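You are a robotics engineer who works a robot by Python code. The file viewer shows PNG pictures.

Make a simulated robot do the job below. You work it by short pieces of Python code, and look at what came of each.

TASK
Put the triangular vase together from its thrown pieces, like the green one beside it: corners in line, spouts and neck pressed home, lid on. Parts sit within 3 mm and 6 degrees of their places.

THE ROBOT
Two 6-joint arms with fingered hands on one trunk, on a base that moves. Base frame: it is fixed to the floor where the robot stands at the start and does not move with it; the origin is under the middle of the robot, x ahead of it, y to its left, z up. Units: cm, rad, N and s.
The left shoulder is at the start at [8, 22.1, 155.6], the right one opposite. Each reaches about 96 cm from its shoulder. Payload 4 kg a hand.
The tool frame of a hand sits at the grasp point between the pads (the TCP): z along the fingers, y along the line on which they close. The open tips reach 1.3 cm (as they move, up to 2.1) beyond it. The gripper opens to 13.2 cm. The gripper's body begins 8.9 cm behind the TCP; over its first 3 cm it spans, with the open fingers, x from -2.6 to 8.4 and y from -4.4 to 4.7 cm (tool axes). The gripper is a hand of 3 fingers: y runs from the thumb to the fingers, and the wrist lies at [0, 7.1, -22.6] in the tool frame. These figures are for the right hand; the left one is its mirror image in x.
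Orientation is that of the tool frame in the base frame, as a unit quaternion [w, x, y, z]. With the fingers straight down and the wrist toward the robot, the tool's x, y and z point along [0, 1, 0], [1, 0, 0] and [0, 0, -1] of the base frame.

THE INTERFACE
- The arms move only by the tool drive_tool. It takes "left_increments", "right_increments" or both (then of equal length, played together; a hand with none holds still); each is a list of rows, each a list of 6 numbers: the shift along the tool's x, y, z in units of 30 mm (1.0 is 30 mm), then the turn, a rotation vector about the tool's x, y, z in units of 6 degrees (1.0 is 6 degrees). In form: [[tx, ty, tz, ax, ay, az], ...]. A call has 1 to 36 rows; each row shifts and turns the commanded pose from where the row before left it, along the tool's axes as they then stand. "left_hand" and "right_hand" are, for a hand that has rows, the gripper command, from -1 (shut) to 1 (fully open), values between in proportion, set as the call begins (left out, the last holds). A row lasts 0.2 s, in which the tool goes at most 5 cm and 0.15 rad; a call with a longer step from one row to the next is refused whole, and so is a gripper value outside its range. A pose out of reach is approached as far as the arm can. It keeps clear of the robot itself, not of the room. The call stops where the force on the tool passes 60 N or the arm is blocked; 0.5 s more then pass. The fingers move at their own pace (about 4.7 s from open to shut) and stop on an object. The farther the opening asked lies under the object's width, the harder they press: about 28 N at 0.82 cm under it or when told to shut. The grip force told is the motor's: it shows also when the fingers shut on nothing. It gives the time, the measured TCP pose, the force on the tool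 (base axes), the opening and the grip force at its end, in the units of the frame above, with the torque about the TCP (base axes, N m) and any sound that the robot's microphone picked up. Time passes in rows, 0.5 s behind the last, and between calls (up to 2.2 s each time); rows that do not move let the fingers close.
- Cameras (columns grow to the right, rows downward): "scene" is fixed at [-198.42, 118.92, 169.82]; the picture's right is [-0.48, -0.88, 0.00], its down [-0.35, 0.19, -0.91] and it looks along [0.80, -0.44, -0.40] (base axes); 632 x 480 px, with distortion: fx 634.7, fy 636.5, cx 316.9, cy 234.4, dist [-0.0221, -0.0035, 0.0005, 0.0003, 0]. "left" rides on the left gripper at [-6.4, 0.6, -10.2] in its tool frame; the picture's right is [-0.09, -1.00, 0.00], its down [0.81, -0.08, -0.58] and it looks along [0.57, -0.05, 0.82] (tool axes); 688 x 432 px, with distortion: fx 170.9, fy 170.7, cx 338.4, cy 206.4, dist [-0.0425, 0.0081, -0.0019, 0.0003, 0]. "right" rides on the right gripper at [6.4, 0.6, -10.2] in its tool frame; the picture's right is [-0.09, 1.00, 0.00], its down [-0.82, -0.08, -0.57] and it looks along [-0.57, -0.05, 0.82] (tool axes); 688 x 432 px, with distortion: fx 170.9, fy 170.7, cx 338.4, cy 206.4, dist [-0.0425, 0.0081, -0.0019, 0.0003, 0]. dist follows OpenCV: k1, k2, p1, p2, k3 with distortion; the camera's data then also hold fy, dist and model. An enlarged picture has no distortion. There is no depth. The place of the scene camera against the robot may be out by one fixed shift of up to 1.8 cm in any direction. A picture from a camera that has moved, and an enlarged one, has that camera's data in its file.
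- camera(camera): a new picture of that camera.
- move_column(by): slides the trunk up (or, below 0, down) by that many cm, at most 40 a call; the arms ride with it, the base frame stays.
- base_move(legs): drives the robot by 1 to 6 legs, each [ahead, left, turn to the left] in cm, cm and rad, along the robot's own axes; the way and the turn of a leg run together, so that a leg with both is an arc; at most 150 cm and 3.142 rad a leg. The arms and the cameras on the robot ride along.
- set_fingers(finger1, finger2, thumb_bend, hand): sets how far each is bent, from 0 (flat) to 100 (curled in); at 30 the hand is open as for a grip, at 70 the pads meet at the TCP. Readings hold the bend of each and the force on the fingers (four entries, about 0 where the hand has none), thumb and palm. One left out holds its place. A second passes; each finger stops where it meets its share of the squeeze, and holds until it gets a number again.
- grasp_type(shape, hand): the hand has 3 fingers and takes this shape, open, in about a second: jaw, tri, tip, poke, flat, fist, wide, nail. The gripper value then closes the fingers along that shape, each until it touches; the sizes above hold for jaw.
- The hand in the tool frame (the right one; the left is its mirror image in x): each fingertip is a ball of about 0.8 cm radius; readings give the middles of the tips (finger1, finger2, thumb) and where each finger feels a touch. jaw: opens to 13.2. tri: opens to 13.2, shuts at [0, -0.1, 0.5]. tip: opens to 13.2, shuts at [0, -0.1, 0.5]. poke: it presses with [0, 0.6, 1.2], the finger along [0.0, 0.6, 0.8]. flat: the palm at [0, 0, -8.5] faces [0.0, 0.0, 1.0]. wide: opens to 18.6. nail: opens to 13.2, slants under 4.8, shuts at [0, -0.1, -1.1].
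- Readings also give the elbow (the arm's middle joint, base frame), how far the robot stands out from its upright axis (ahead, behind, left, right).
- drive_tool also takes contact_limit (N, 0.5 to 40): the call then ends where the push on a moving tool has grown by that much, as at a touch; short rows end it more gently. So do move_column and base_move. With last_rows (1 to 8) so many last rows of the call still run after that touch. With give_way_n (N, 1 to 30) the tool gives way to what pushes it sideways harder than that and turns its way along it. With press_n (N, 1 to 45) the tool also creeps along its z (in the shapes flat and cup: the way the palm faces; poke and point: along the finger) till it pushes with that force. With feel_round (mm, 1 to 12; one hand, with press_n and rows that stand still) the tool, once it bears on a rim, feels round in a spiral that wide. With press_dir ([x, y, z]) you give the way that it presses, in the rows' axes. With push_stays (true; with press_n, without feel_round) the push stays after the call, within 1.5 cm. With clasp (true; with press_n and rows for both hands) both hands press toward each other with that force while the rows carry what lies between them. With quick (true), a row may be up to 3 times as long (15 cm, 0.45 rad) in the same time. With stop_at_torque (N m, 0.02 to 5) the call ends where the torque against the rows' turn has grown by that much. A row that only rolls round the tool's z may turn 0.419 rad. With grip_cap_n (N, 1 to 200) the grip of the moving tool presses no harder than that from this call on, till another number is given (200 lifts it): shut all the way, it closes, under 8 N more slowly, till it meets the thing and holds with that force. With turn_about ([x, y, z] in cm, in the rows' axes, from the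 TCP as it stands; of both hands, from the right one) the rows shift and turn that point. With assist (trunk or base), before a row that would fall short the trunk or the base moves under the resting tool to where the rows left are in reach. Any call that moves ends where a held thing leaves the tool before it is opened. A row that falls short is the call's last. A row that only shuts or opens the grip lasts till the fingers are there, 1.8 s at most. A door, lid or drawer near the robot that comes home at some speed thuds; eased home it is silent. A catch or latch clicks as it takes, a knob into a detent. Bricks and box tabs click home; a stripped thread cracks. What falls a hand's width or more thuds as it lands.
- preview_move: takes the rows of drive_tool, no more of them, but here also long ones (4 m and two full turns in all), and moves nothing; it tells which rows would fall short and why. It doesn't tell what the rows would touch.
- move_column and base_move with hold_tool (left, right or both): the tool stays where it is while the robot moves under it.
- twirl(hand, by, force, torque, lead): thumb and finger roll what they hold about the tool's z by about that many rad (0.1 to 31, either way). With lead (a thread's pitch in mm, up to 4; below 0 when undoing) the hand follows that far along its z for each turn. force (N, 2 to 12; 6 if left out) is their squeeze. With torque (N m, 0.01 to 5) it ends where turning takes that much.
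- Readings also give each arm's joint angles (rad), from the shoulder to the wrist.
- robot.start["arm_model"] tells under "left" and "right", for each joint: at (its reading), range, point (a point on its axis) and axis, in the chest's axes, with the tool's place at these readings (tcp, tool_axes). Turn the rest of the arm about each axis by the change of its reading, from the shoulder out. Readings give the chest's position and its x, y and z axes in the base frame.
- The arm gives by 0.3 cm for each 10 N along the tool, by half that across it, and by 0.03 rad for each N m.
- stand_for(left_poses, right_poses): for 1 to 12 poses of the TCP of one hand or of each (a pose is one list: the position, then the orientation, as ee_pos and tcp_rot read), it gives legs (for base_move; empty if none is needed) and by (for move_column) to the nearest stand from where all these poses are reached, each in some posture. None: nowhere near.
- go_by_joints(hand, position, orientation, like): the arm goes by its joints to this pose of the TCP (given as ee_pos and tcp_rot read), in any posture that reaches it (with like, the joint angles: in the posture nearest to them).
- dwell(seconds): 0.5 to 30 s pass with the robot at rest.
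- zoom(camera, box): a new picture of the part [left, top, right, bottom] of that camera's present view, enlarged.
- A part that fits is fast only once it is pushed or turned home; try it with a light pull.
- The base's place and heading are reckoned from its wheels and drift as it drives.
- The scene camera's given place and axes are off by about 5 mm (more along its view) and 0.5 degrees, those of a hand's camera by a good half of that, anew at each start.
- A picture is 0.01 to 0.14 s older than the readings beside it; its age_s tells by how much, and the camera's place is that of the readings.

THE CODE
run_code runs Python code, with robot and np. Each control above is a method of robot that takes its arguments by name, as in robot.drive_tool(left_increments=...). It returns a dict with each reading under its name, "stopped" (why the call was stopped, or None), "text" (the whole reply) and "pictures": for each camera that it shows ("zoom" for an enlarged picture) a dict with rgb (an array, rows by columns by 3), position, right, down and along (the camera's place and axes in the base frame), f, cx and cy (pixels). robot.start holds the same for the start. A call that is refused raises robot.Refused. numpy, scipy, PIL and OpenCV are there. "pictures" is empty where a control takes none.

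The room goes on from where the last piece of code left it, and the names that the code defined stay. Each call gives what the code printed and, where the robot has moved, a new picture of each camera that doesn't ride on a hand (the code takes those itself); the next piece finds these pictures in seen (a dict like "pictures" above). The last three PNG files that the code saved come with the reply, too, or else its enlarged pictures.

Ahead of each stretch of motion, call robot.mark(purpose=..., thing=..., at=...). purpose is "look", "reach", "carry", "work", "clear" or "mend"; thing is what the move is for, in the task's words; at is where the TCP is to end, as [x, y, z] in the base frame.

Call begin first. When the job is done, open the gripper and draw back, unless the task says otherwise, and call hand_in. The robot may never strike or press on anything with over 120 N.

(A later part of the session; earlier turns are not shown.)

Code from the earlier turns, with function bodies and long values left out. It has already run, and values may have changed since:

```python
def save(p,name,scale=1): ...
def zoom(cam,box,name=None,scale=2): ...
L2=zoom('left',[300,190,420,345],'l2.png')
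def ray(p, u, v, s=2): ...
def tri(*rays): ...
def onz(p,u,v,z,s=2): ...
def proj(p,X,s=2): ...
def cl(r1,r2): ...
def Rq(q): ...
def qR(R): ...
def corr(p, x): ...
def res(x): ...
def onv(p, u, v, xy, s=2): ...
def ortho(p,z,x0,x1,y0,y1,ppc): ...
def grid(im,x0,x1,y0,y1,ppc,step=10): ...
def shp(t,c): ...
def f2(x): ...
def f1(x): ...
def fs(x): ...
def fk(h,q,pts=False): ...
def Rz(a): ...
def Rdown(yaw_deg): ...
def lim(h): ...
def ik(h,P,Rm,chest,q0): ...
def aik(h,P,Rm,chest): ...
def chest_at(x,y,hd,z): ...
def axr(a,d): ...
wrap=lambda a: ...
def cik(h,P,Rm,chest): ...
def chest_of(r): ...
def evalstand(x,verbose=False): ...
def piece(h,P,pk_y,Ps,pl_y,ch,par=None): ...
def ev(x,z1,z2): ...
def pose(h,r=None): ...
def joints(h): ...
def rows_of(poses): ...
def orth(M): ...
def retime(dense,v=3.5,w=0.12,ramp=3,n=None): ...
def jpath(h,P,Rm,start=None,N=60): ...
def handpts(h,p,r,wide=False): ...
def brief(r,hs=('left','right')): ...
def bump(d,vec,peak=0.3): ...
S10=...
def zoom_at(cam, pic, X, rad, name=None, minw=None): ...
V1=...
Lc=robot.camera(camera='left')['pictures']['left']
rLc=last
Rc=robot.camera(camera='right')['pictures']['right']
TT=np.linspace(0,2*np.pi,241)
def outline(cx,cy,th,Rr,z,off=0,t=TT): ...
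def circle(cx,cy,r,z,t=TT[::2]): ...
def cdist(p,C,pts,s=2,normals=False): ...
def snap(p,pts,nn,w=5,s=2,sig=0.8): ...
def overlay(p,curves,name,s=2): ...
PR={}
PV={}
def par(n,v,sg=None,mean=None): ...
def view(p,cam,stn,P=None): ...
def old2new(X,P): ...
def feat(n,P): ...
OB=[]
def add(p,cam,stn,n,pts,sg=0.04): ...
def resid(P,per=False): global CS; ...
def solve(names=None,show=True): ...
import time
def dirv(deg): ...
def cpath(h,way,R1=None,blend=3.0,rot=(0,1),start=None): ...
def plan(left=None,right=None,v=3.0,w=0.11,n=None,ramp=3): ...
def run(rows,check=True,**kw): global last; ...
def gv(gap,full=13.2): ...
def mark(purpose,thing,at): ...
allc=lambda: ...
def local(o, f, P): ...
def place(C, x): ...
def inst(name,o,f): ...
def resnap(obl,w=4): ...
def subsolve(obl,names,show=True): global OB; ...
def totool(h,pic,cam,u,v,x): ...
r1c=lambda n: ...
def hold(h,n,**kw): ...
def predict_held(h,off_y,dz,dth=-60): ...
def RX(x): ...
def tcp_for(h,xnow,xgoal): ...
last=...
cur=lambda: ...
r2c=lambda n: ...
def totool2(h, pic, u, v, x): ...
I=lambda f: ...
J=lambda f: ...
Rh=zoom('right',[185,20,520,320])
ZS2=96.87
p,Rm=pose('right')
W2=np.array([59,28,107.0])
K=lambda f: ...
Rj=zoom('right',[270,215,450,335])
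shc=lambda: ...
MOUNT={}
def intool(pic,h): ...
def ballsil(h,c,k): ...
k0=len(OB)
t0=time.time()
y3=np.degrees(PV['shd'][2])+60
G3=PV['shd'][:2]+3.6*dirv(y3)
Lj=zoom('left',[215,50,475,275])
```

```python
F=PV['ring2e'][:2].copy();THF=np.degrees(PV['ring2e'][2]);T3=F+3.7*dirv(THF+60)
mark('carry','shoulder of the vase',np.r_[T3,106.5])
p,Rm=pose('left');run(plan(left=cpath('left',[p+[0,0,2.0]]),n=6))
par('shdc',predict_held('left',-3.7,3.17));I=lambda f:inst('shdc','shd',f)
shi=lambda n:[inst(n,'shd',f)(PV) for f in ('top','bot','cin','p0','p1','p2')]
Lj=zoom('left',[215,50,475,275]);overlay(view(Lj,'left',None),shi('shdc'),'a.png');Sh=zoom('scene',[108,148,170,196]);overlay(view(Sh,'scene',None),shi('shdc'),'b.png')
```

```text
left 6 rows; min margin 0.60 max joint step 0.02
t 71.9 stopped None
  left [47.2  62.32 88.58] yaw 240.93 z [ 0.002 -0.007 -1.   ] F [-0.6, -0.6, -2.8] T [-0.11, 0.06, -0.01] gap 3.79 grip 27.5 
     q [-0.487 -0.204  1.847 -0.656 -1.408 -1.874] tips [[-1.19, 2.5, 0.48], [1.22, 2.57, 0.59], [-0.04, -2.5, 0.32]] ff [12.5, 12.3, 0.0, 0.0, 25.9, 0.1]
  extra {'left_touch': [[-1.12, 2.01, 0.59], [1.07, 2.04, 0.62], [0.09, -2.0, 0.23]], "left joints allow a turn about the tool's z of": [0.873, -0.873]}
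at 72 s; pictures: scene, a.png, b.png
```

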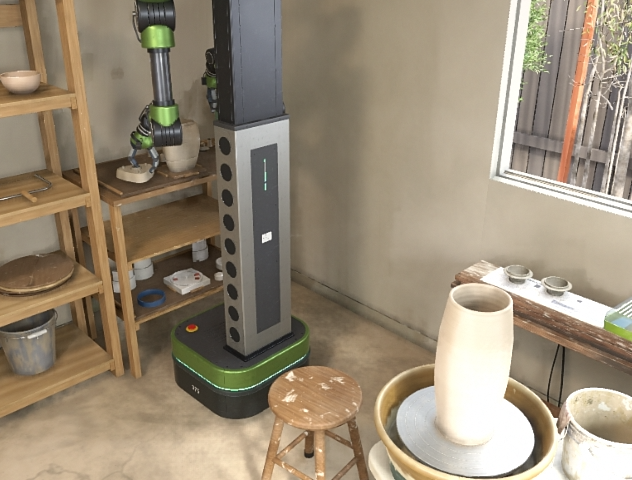

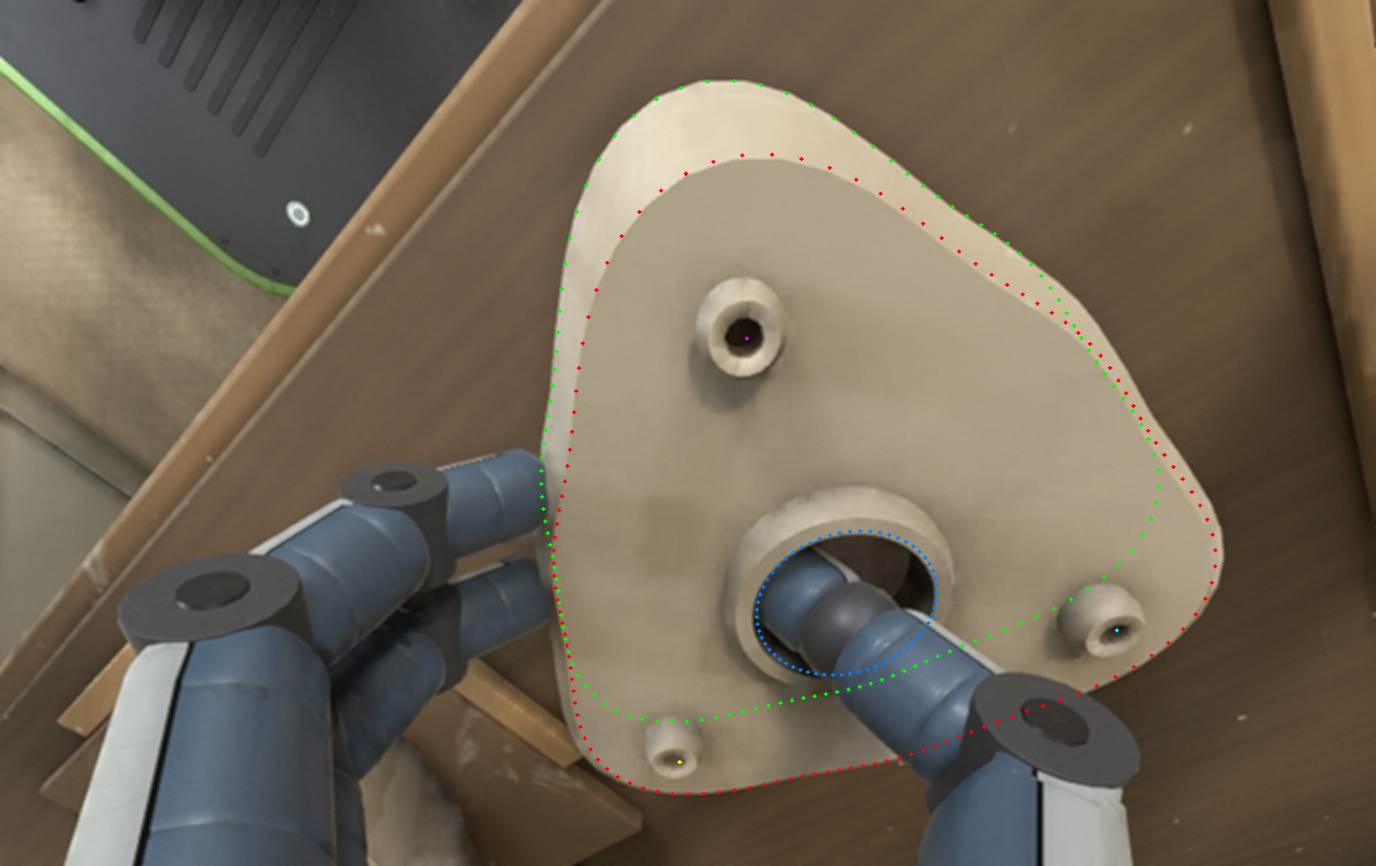

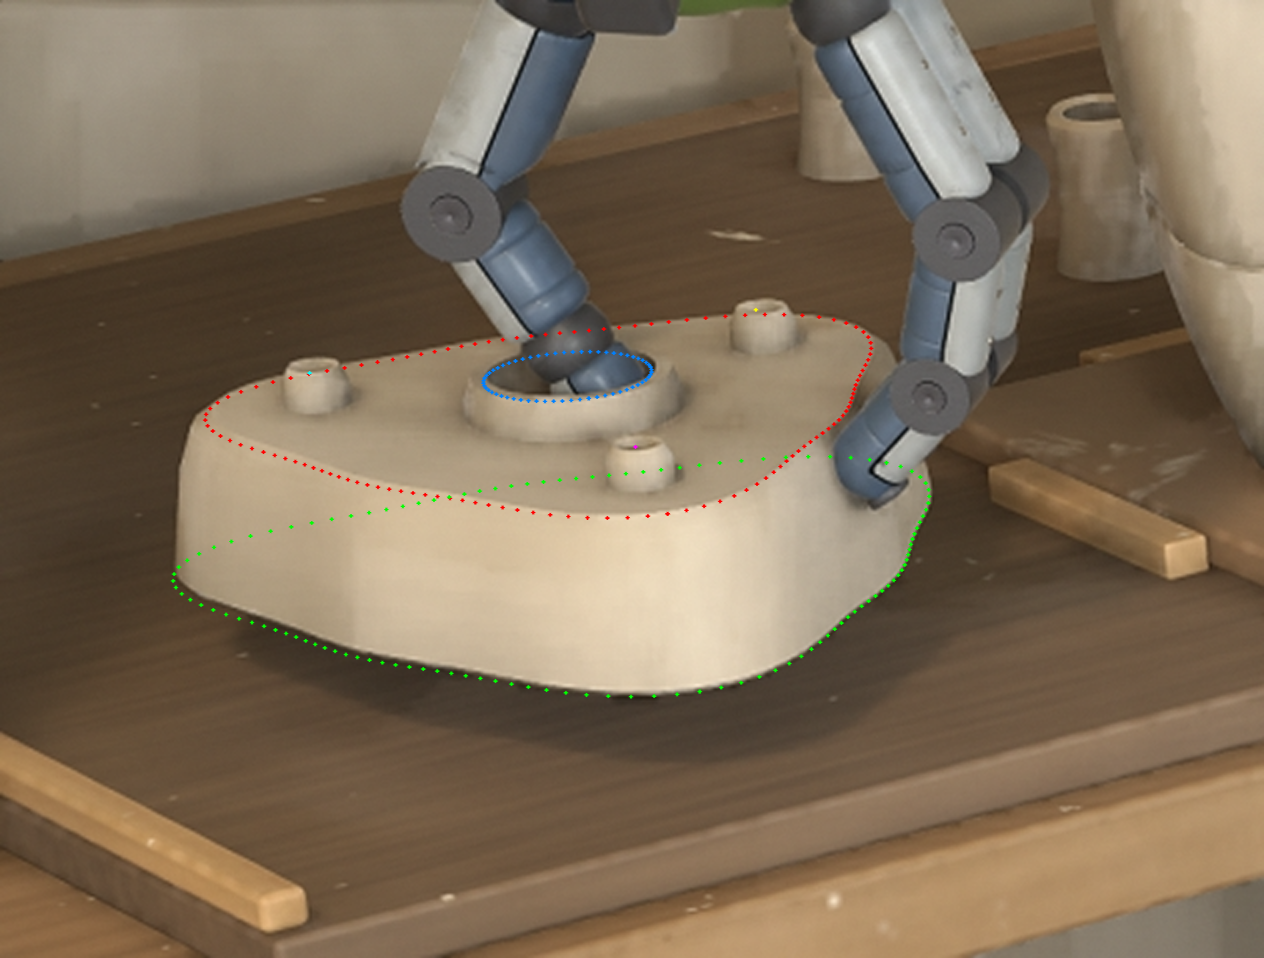

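```python
p,Rm=pose('left')
run(plan(left=cpath('left',[[p[0]+.5,p[1],110.3],np.r_[T3,110.3],np.r_[T3,108.6]],Rdown(THF+60),blend=[5,3],rot=(.1,.9)),v=2.6,w=.085))
par('shdc',predict_held('left',-3.7,3.17))
Lj=zoom('left',[200,40,500,290]);overlay(view(Lj,'left',None),shi('shdc'),'a.png');Sh=zoom('scene',[150,100,215,156]);overlay(view(Sh,'scene',None),shi('shdc')[:2]+[K('seat')(PV)],'b.png')
Rj=zoom('right',[285,225,435,335]);overlay(view(Rj,'right','n9'),shi('shdc')[:2]+[K('seat')(PV)],'c.png')
```

```text
left 18 rows; min margin 0.21 max joint step 0.10
t 76.0 stopped None
  left [ 51.49  44.67 108.5 ] yaw 195.37 z [-0.003  0.002 -1.   ] F [-0.7, 0.6, -2.8] T [0.02, 0.11, 0.03] gap 3.79 grip 27.8 
     q [-0.857  0.084  2.152 -0.49  -1.695 -2.531] tips [[-1.19, 2.5, 0.48], [1.22, 2.57, 0.59], [-0.03, -2.58, 0.37]] ff [12.1, 12.5, 0.0, 0.0, 25.9, 0.0]
  extra {'left_touch': [[-1.14, 2.18, 0.64], [1.08, 2.06, 0.58], [-0.06, -1.95, 0.29]], "left joints allow a turn about the tool's z of": [0.524, -0.524]}
at 76 s; pictures: scene, a.png, b.png, c.png
```

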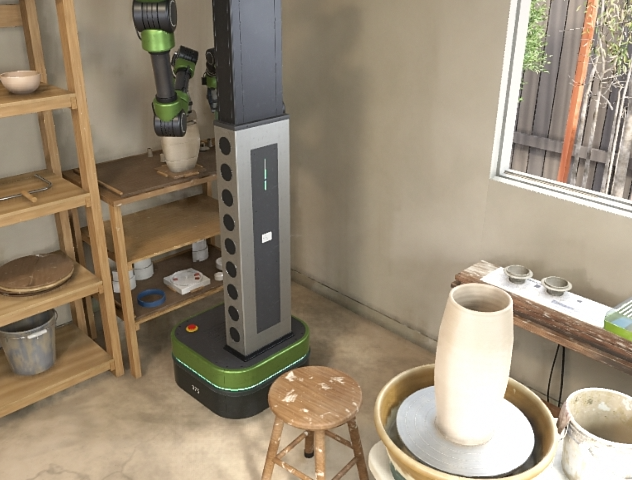

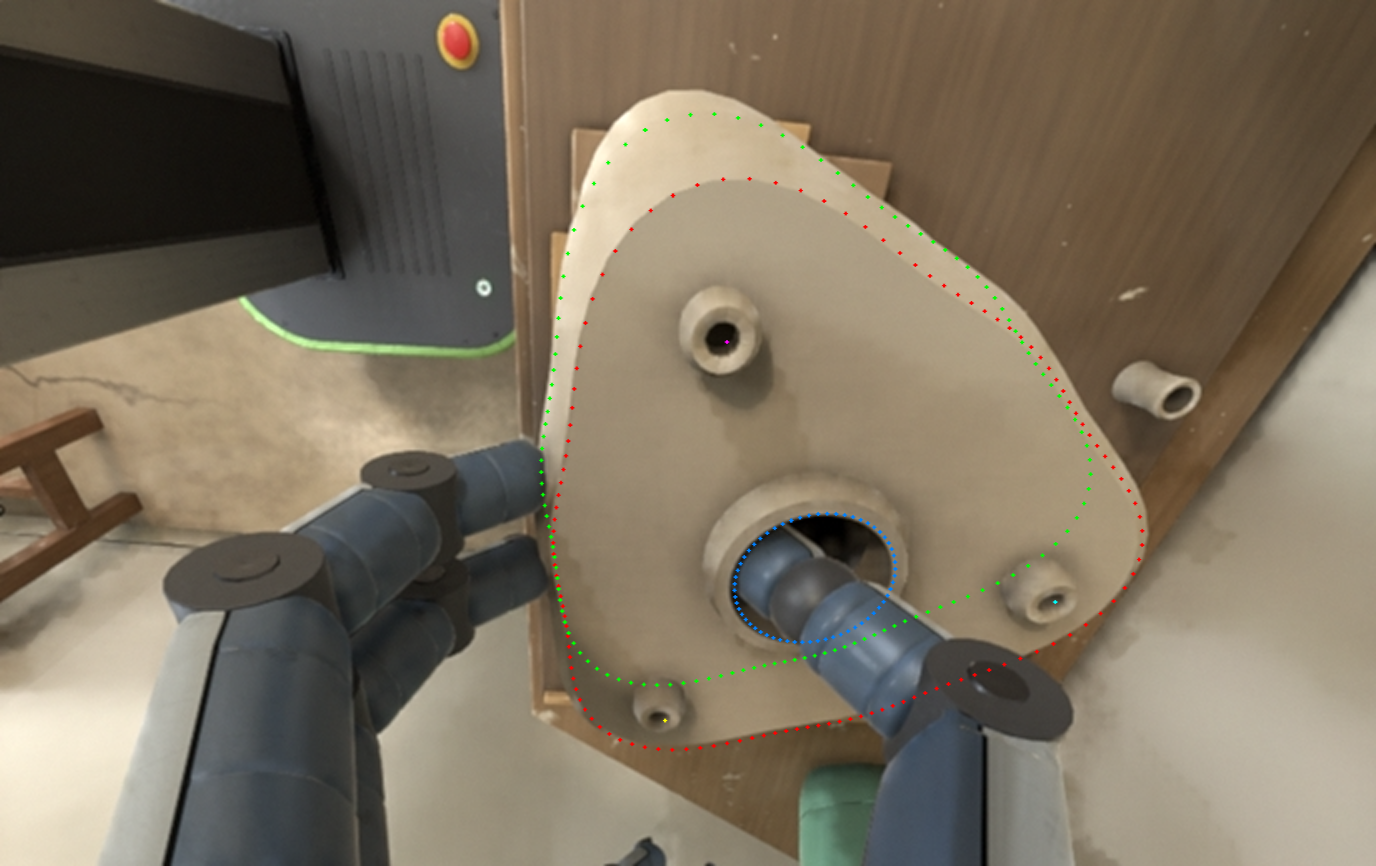

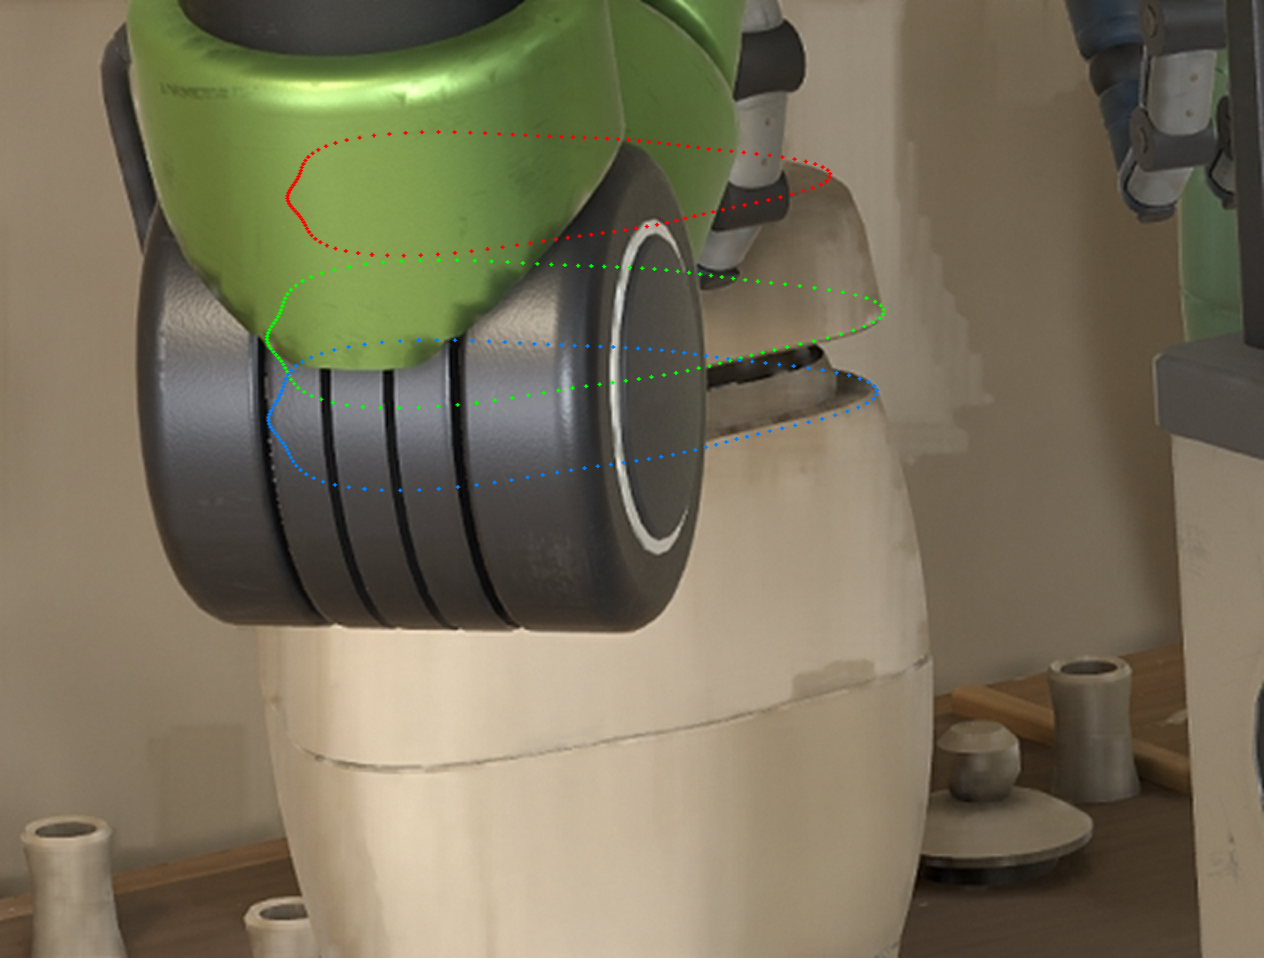

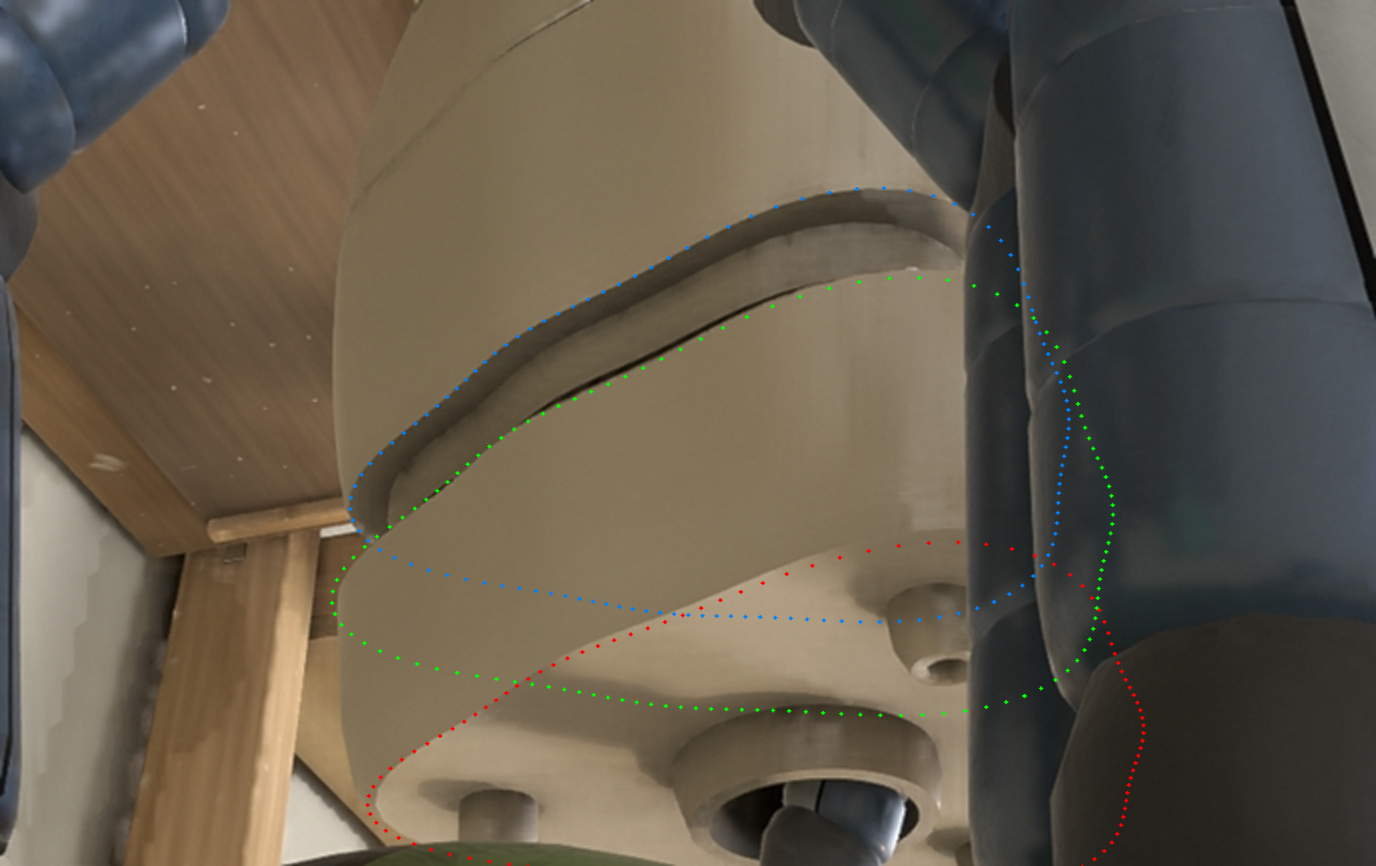

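```python
k0=len(OB)
add(Lj,'left','n10',I('top'),[(735,179),(680,190),(630,226),(598,275),(800,192),(860,228),(1145,520),(1130,580),(1070,632),(830,720),(740,738),(660,746),(600,728),(1110,445)])
add(Lj,'left','n10',I('cin'),[(830,514),(790,520),(870,526),(894,560),(735,590),(750,622),(790,640)]);add(Lj,'left','n10','B',(1179,399));add(Lj,'left','n10','mark',(1131,294))
for f,uv in (('p0',(722,341)),('p1',(659,719)),('p2',(1052,602))): add(Lj,'left','n10',I(f),uv)
add(Rj,'right','n9',K('seat'),[(940,197),(880,188),(820,195),(750,218),(670,259),(590,297),(520,336),(460,389),(400,438),(358,480),(351,515)])
add(Rj,'right','n9',I('bot'),[(915,270),(860,275),(800,290),(720,326),(640,365),(560,402),(440,495),(370,550),(340,590)])
add(Rj,'right','n9',I('top'),[(860,541),(790,563),(700,606),(600,644),(520,684),(450,731),(395,770),(376,805)])
add(Sh,'scene',None,I('bot'),[(720,365),(790,348),(850,333),(880,312)]);add(Sh,'scene',None,K('seat'),[(720,441),(790,424),(850,408),(877,392)])
PR['ring2e']=(PV['ring2e'].copy(),np.array([.06,.06,.006,.04,.002,.002]))
N=['shdc','ring2e','n9','n10'];subsolve(OB[k0:],N,False);resnap(OB[k0:]);subsolve(OB[k0:],N)
ZS3=PV['ring2e'][3]+PV['gring2'][4];d=PV['ring2e']-PV['shdc'];print(d,ZS3,predict_held('left',-3.7,3.17))
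if np.abs(d[:2]).max()<.4 and abs(d[2])<.03:
    P_,R_=tcp_for('left',PV['shdc'],np.r_[PV['ring2e'][:3],ZS3+1.1,0,0])
    run(plan(left=cpath('left',[P_,P_+[0,0,-1.35]],R_,rot=(0,.4),blend=.3),n=8,ramp=1),contact_limit=7);print('expected z',P_[2]-1.1)
    Sh=zoom('scene',[160,105,215,150],'b.png');Rj=zoom('right',[285,225,435,335],'c.png')
```

```text
shdc [54.9848, 45.7174, 2.3686, 105.3401, 0.0178, -0.0009] +- [0.043 0.036 0.004 0.028 0.004 0.004]
ring2e [55.0489, 45.8743, 2.3652, 96.9273, 0.0002, -0.0003] +- [0.041 0.043 0.005 0.027 0.002 0.002]
n9 [-0.0002, 0.0002, 0.0005, -0.0087, 0.0143, 0.0118] +- [0.002 0.002 0.002 0.046 0.041 0.052]
n10 [0.0038, 0.0046, -0.0003, -0.0675, 0.0375, 0.0007] +- [0.002 0.001 0.002 0.049 0.047 0.034]
rms [0.078, 0.04, 0.026, 0.085, 0.024, 0.071, 0.017, 0.009, 0.02, 0.037, 0.039, 0.044]
[ 0.064  0.157 -0.003 -8.413 -0.018  0.001] 103.42173560707965 [ 55.048  45.658   2.363 105.321   0.      0.   ]
left 8 rows; min margin 0.32 max joint step 0.01
t 77.9 stopped None
  left [ 51.5   44.95 106.73] yaw 195.37 z [-0.   -0.01 -1.  ] F [0.6, 0.8, 2.3] T [-0.07, 0.12, 0.03] gap 3.8 grip 28.3 
     q [-0.843  0.051  2.129 -0.469 -1.637 -2.506] tips [[-1.19, 2.5, 0.48], [1.22, 2.57, 0.59], [-0.03, -2.58, 0.37]] ff [12.7, 13.0, 0.0, 0.1, 27.3, 0.0]
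  extra {'left_touch': [[-1.16, 2.1, 0.53], [1.07, 2.05, 0.59], [0.08, -2.02, 0.3]], "left joints allow a turn about the tool's z of": [0.524, -0.698]}
expected z 106.60286096942353
at 78 s; pictures: scene, b.png, c.png
```

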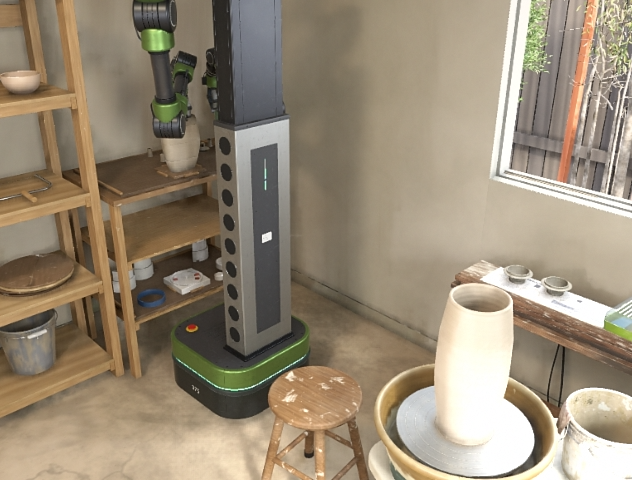

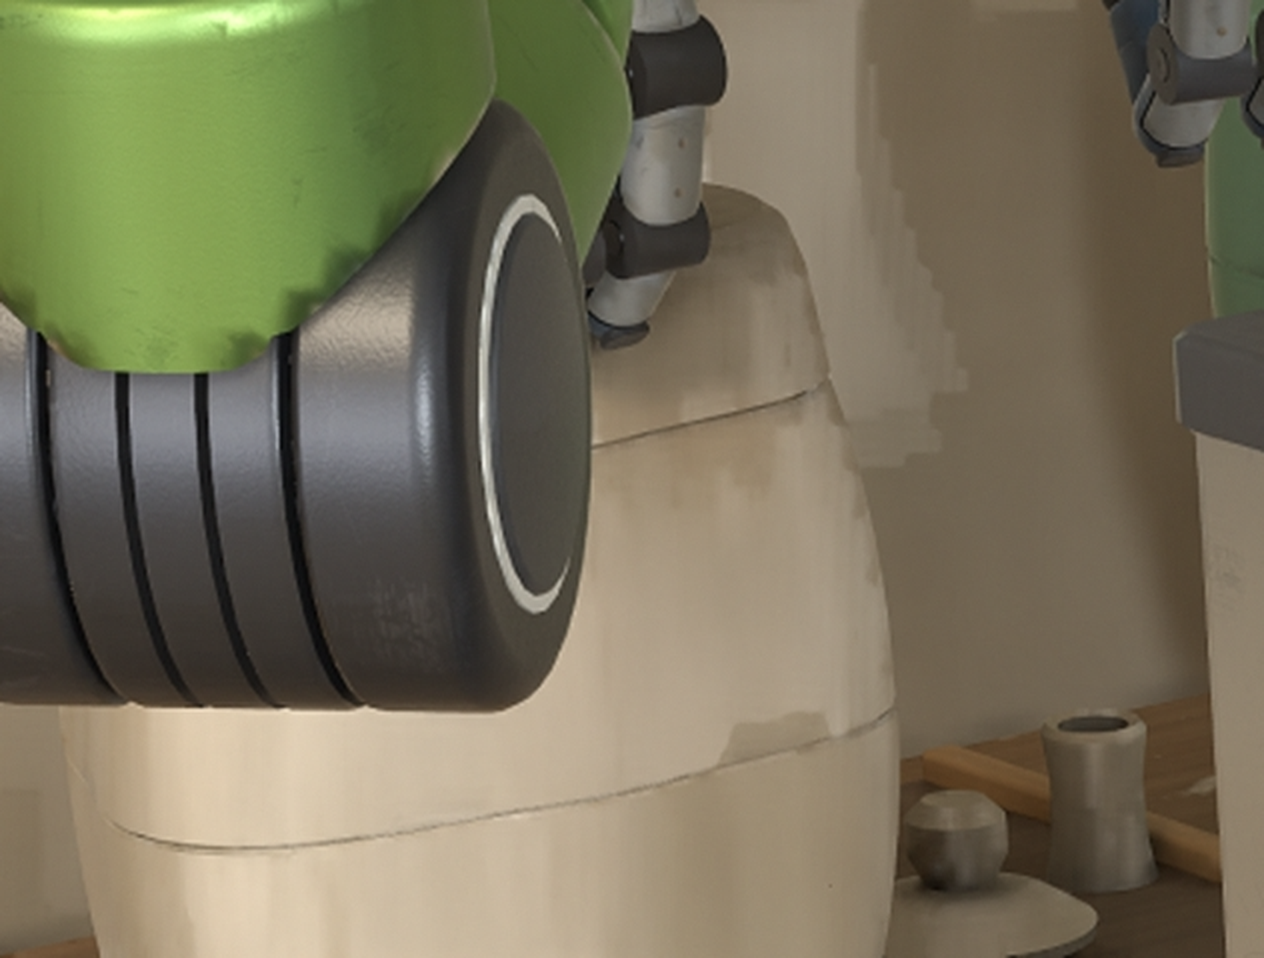

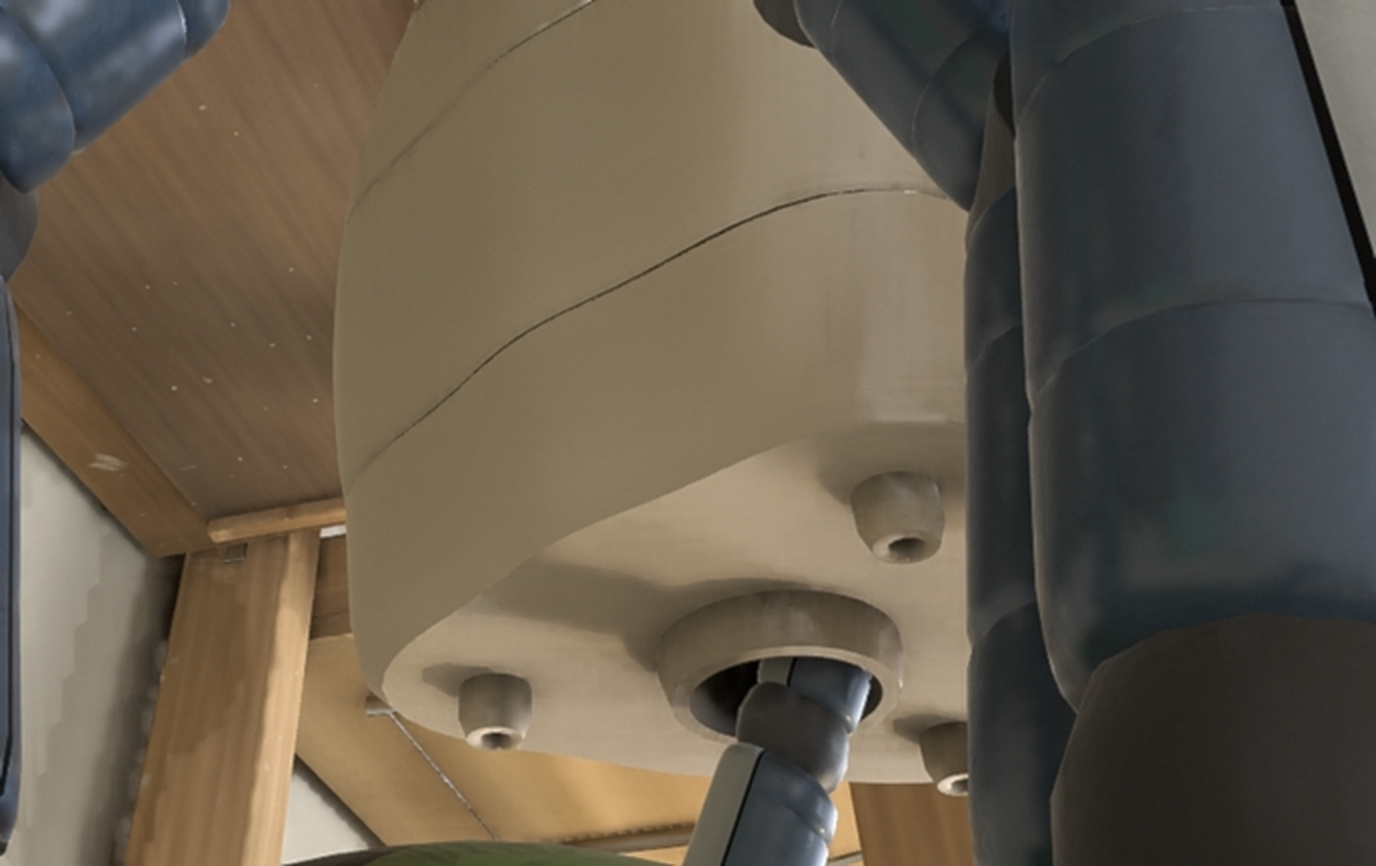

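```python
par('shde',np.r_[PV['ring2e'][:3],ZS3,0,0],[.1,.1,.01,.05,.002,.002]);SH=lambda f:inst('shde','shd',f)
k0=len(OB);add(Rj,'right','n9',SH('p1'),(905,547));add(Rj,'right','n9',SH('p2'),(496,738));add(Rj,'right','n9',SH('top'),[(840,428),(760,452),(660,496),(560,540),(480,597),(420,637),(386,680),(410,719),(560,749),(680,772)])
def campose(h,P,Rm): 
    m=MOUNT[h];return view({**(Lc if h=='left' else Rc),'position':P+Rm@m['position'],**{k:Rm@m[k] for k in ('right','down','along')}},h,None)
ch=chest_of(last);scv=view(robot.start['pictures']['scene'],'scene',None);PEG=[SH('p%d'%k)(PV) for k in range(3)];print(PEG,proj(scv,np.array(PEG),1))
for P in [(56,68,109),(60,68,109),(62,70,109),(58,71,108),(66,68,108),(55,72,109),(52,72,109)]:
    for yaw in (205,212,220):
        q,m=cik('left',P,Rdown(yaw),ch);e=ch[0]+ch[1]@fk('left',q,True)[2][2]
        print(P,yaw,'m %.2f q6 %.2f'%(m,q[5]),'elbow px',proj(scv,e,1)[0].round(),'pegs',proj(campose('left',np.array(P,float),Rdown(yaw)),np.array(PEG),1).round().tolist())
# green vase from its spout tops
q=view(S10,'scene',None);gp=np.array([onz(q,u,v,82.1+26.0) for u,v in [(389,299),(555,331),(629,286)]]);print(gp,gp.mean(0))
for yaw in (120,130,140,150,160): print('A',yaw,cik('right',np.r_[PV['A'],86],Rdown(yaw),ch))
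for yaw in (150,165,180,195): print('B',yaw,cik('right',np.r_[PV['B'],86],Rdown(yaw),ch))
for k in range(3):
    for yaw in (180,190,200,210): print('peg',k,yaw,[round(float(cik('right',PEG[k]+[0,0,dz],Rdown(yaw),ch)[1]),2) for dz in (2,5,7)])
```

```text
[array([ 51.348,  49.509, 107.547]), array([ 53.752,  40.852, 107.547]), array([ 60.047,  47.262, 107.547])] [[169.558 116.49 ]
 [188.565 113.02 ]
 [168.923 111.538]]
(56, 68, 109) 205 m 0.12 q6 -2.88 elbow px [158. 122.] pegs [[232.0, 281.0], [239.0, 311.0], [290.0, 305.0]]
(56, 68, 109) 212 m 0.23 q6 -2.78 elbow px [158. 122.] pegs [[215.0, 273.0], [217.0, 305.0], [273.0, 302.0]]
(56, 68, 109) 220 m 0.35 q6 -2.65 elbow px [158. 121.] pegs [[194.0, 262.0], [191.0, 295.0], [252.0, 296.0]]
(60, 68, 109) 205 m 0.13 q6 -2.87 elbow px [155. 118.] pegs [[199.0, 271.0], [212.0, 305.0], [264.0, 298.0]]
(60, 68, 109) 212 m 0.24 q6 -2.76 elbow px [155. 117.] pegs [[179.0, 260.0], [189.0, 296.0], [246.0, 293.0]]
(60, 68, 109) 220 m 0.36 q6 -2.64 elbow px [155. 117.] pegs [[156.0, 245.0], [161.0, 284.0], [225.0, 285.0]]
(62, 70, 109) 205 m 0.10 q6 -2.90 elbow px [151. 115.] pegs [[181.0, 274.0], [197.0, 306.0], [246.0, 300.0]]
(62, 70, 109) 212 m 0.21 q6 -2.79 elbow px [152. 115.] pegs [[158.0, 262.0], [172.0, 297.0], [227.0, 294.0]]
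(62, 70, 109) 220 m 0.34 q6 -2.66 elbow px [152. 114.] pegs [[131.0, 244.0], [141.0, 283.0], [204.0, 285.0]]
(58, 71, 108) 205 m 0.07 q6 -2.93 elbow px [155. 121.] pegs [[209.0, 295.0], [220.0, 321.0], [269.0, 317.0]]
(58, 71, 108) 212 m 0.18 q6 -2.82 elbow px [155. 120.] pegs [[188.0, 285.0], [195.0, 314.0], [250.0, 312.0]]
(58, 71, 108) 220 m 0.31 q6 -2.69 elbow px [155. 120.] pegs [[162.0, 272.0], [165.0, 304.0], [226.0, 305.0]]
(66, 68, 108) 205 m 0.16 q6 -2.84 elbow px [150. 111.] pegs [[134.0, 262.0], [162.0, 301.0], [215.0, 294.0]]
(66, 68, 108) 212 m 0.28 q6 -2.73 elbow px [151. 110.] pegs [[106.0, 245.0], [133.0, 288.0], [195.0, 285.0]]
(66, 68, 108) 220 m 0.41 q6 -2.60 elbow px [151. 109.] pegs [[69.0, 219.0], [96.0, 271.0], [170.0, 272.0]]
(55, 72, 109) 205 m 0.03 q6 -2.97 elbow px [157. 123.] pegs [[235.0, 296.0], [240.0, 321.0], [287.0, 316.0]]
(55, 72, 109) 212 m 0.14 q6 -2.86 elbow px [157. 123.] pegs [[215.0, 289.0], [218.0, 315.0], [268.0, 313.0]]
(55, 72, 109) 220 m 0.27 q6 -2.74 elbow px [157. 122.] pegs [[192.0, 279.0], [190.0, 306.0], [246.0, 308.0]]
(52, 72, 109) 205 m 0.01 q6 -2.99 elbow px [160. 126.] pegs [[256.0, 302.0], [257.0, 325.0], [304.0, 320.0]]
(52, 72, 109) 212 m 0.12 q6 -2.88 elbow px [160. 126.] pegs [[237.0, 296.0], [236.0, 320.0], [285.0, 318.0]]
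(52, 72, 109) 220 m 0.25 q6 -2.75 elbow px [160. 125.] pegs [[215.0, 288.0], [209.0, 313.0], [263.0, 314.0]]
[[ 93.988  12.092 108.1  ]
 [ 85.381   8.688 108.1  ]
 [ 92.359   2.922 108.1  ]] [ 90.576   7.901 108.1  ]
A 120 (array([ 0.14 ,  0.534,  0.812, -0.715, -1.177, -1.693]), np.float64(0.46180836796304303))
A 130 (array([ 0.15 ,  0.487,  0.89 , -0.678, -1.086, -1.868]), np.float64(0.5402220290794199))
A 140 (array([ 0.163,  0.448,  0.953, -0.616, -0.993, -2.057]), np.float64(0.6032483161449415))
A 150 (array([ 0.18 ,  0.417,  1.002, -0.525, -0.906, -2.265]), np.float64(0.6524808708260251))
A 160 (array([ 0.201,  0.393,  1.039, -0.401, -0.831, -2.499]), np.float64(0.5033333603351657))
B 150 (array([0., 0., 0., 0., 0., 0.]), -0.4294104777959262)
B 165 (array([-0.316,  0.84 ,  0.238, -0.801, -0.772, -1.746]), np.float64(-0.11233547438214342))
B 180 (array([-0.292,  0.681,  0.551, -0.59 , -0.721, -2.187]), np.float64(0.2005174920189795))
B 195 (array([-0.263,  0.628,  0.647, -0.346, -0.633, -2.614]), np.float64(0.29677322125285566))
peg 0 180 [0.18, 0.11, 0.06]
peg 0 190 [0.26, 0.18, 0.12]
peg 0 200 [0.31, 0.23, 0.17]
peg 0 210 [0.2, 0.17, 0.15]
peg 1 180 [0.21, 0.16, 0.1]
peg 1 190 [0.19, 0.14, 0.11]
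peg 1 200 [0.17, 0.12, 0.09]
peg 1 210 [0.01, -0.01, -0.02]
peg 2 180 [0.3, 0.22, 0.17]
peg 2 190 [0.33, 0.27, 0.22]
peg 2 200 [0.18, 0.16, 0.14]
peg 2 210 [0.03, 0.01, 0.0]
at 78 s; pictures: none, as the robot has not moved
```

```python
p,Rm=pose('left');PARK=np.array([66.5,70,108.5])
mark('clear','shoulder of the vase',PARK)
hold('left',1,left_hand=gv(4.9,18.6))
GA=PV['A']-0.2*dirv(135)
if max(last['left_finger forces'])<1.5:
    mark('reach','first spout',np.r_[GA,86.05])
    run(plan(left=cpath('left',[[p[0],p[1],111.3],[62,62.5,111],PARK],Rdown(213),blend=[1.5,4],rot=(.2,1)),
             right=cpath('right',[np.r_[GA+[-3,1.5],96],np.r_[GA,93],np.r_[GA,90]],Rdown(135),blend=[5,2],rot=(0,.65)),v=2.6),right_hand=gv(3.7,18.6))
def spout(x,z=None):
    z=PV['zb'][0] if z is None else z
    return [circle(x[0],x[1],0.81,z+PV['hsp'][0])[::3],circle(x[0],x[1],1.25,z)[::3]]
Rk=zoom('right',[270,110,400,215]);overlay(view(Rk,'right',None),spout(PV['A']),'a.png')
Sh=zoom('scene',[158,100,206,136]);overlay(view(Sh,'scene',None),shi('shde'),'b.png')
Lj=zoom('left',[60,205,230,325]);overlay(view(Lj,'left',None),shi('shde'),'c.png')
```

```text
t 80.2 stopped None
  left [ 51.53  44.93 106.75] yaw 195.27 z [-0.004 -0.012 -1.   ] F [-0.6, -0.1, 0.1] T [-0.02, -0.05, 0.0] gap 4.82 grip 0.1 
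     q [-0.841  0.052  2.128 -0.468 -1.639 -2.508] tips [[-1.13, 3.15, 0.45], [1.24, 3.23, 0.49], [0.02, -3.32, 0.45]] ff [0.0, 0.0, 0.0, 0.0, 0.0, 0.0]
  extra {'left_mean force': [-0.18, 0.04, 0.06], 'right_mean force': [0.05, -0.23, -0.05], "left joints allow a turn about the tool's z of": [0.524, -0.698]}
left 16 rows; min margin 0.25 max joint step 0.07
right 16 rows; min margin 0.07 max joint step 0.12
t 84.6 stopped None
  left [ 66.43  70.04 108.05] yaw 212.87 z [ 0.001  0.002 -1.   ] F [-0.6, 0.5, -0.1] T [0.03, 0.01, 0.02] gap 4.87 grip 0.1 
     q [-0.215  0.333  1.794 -0.3   -1.485 -2.74 ] tips [[-1.13, 3.15, 0.45], [1.24, 3.23, 0.49], [-0.03, -3.32, 0.41]] ff [0.1, 0.1, 0.1, 0.1, 0.0, 0.0]
  right [84.59 22.59 90.07] yaw 134.77 z [ 0.004  0.002 -1.   ] F [0.8, 1.3, -0.3] T [-0.01, 0.02, -0.01] gap 3.76 grip 0.0 
     q [ 0.161  0.414  1.136 -0.6   -1.162 -2.063] tips [[1.17, 2.64, 0.5], [-1.17, 2.61, 0.44], [-0.01, -2.82, 0.41]] ff [0.1, 0.0, 0.0, 0.0, 0.1, 0.0]
  extra {"left joints allow a turn about the tool's z of": [0.175, -1.047], "right joints allow a turn about the tool's z of": [1.222, -0.698]}
at 85 s; pictures: scene, a.png, b.png, c.png
```

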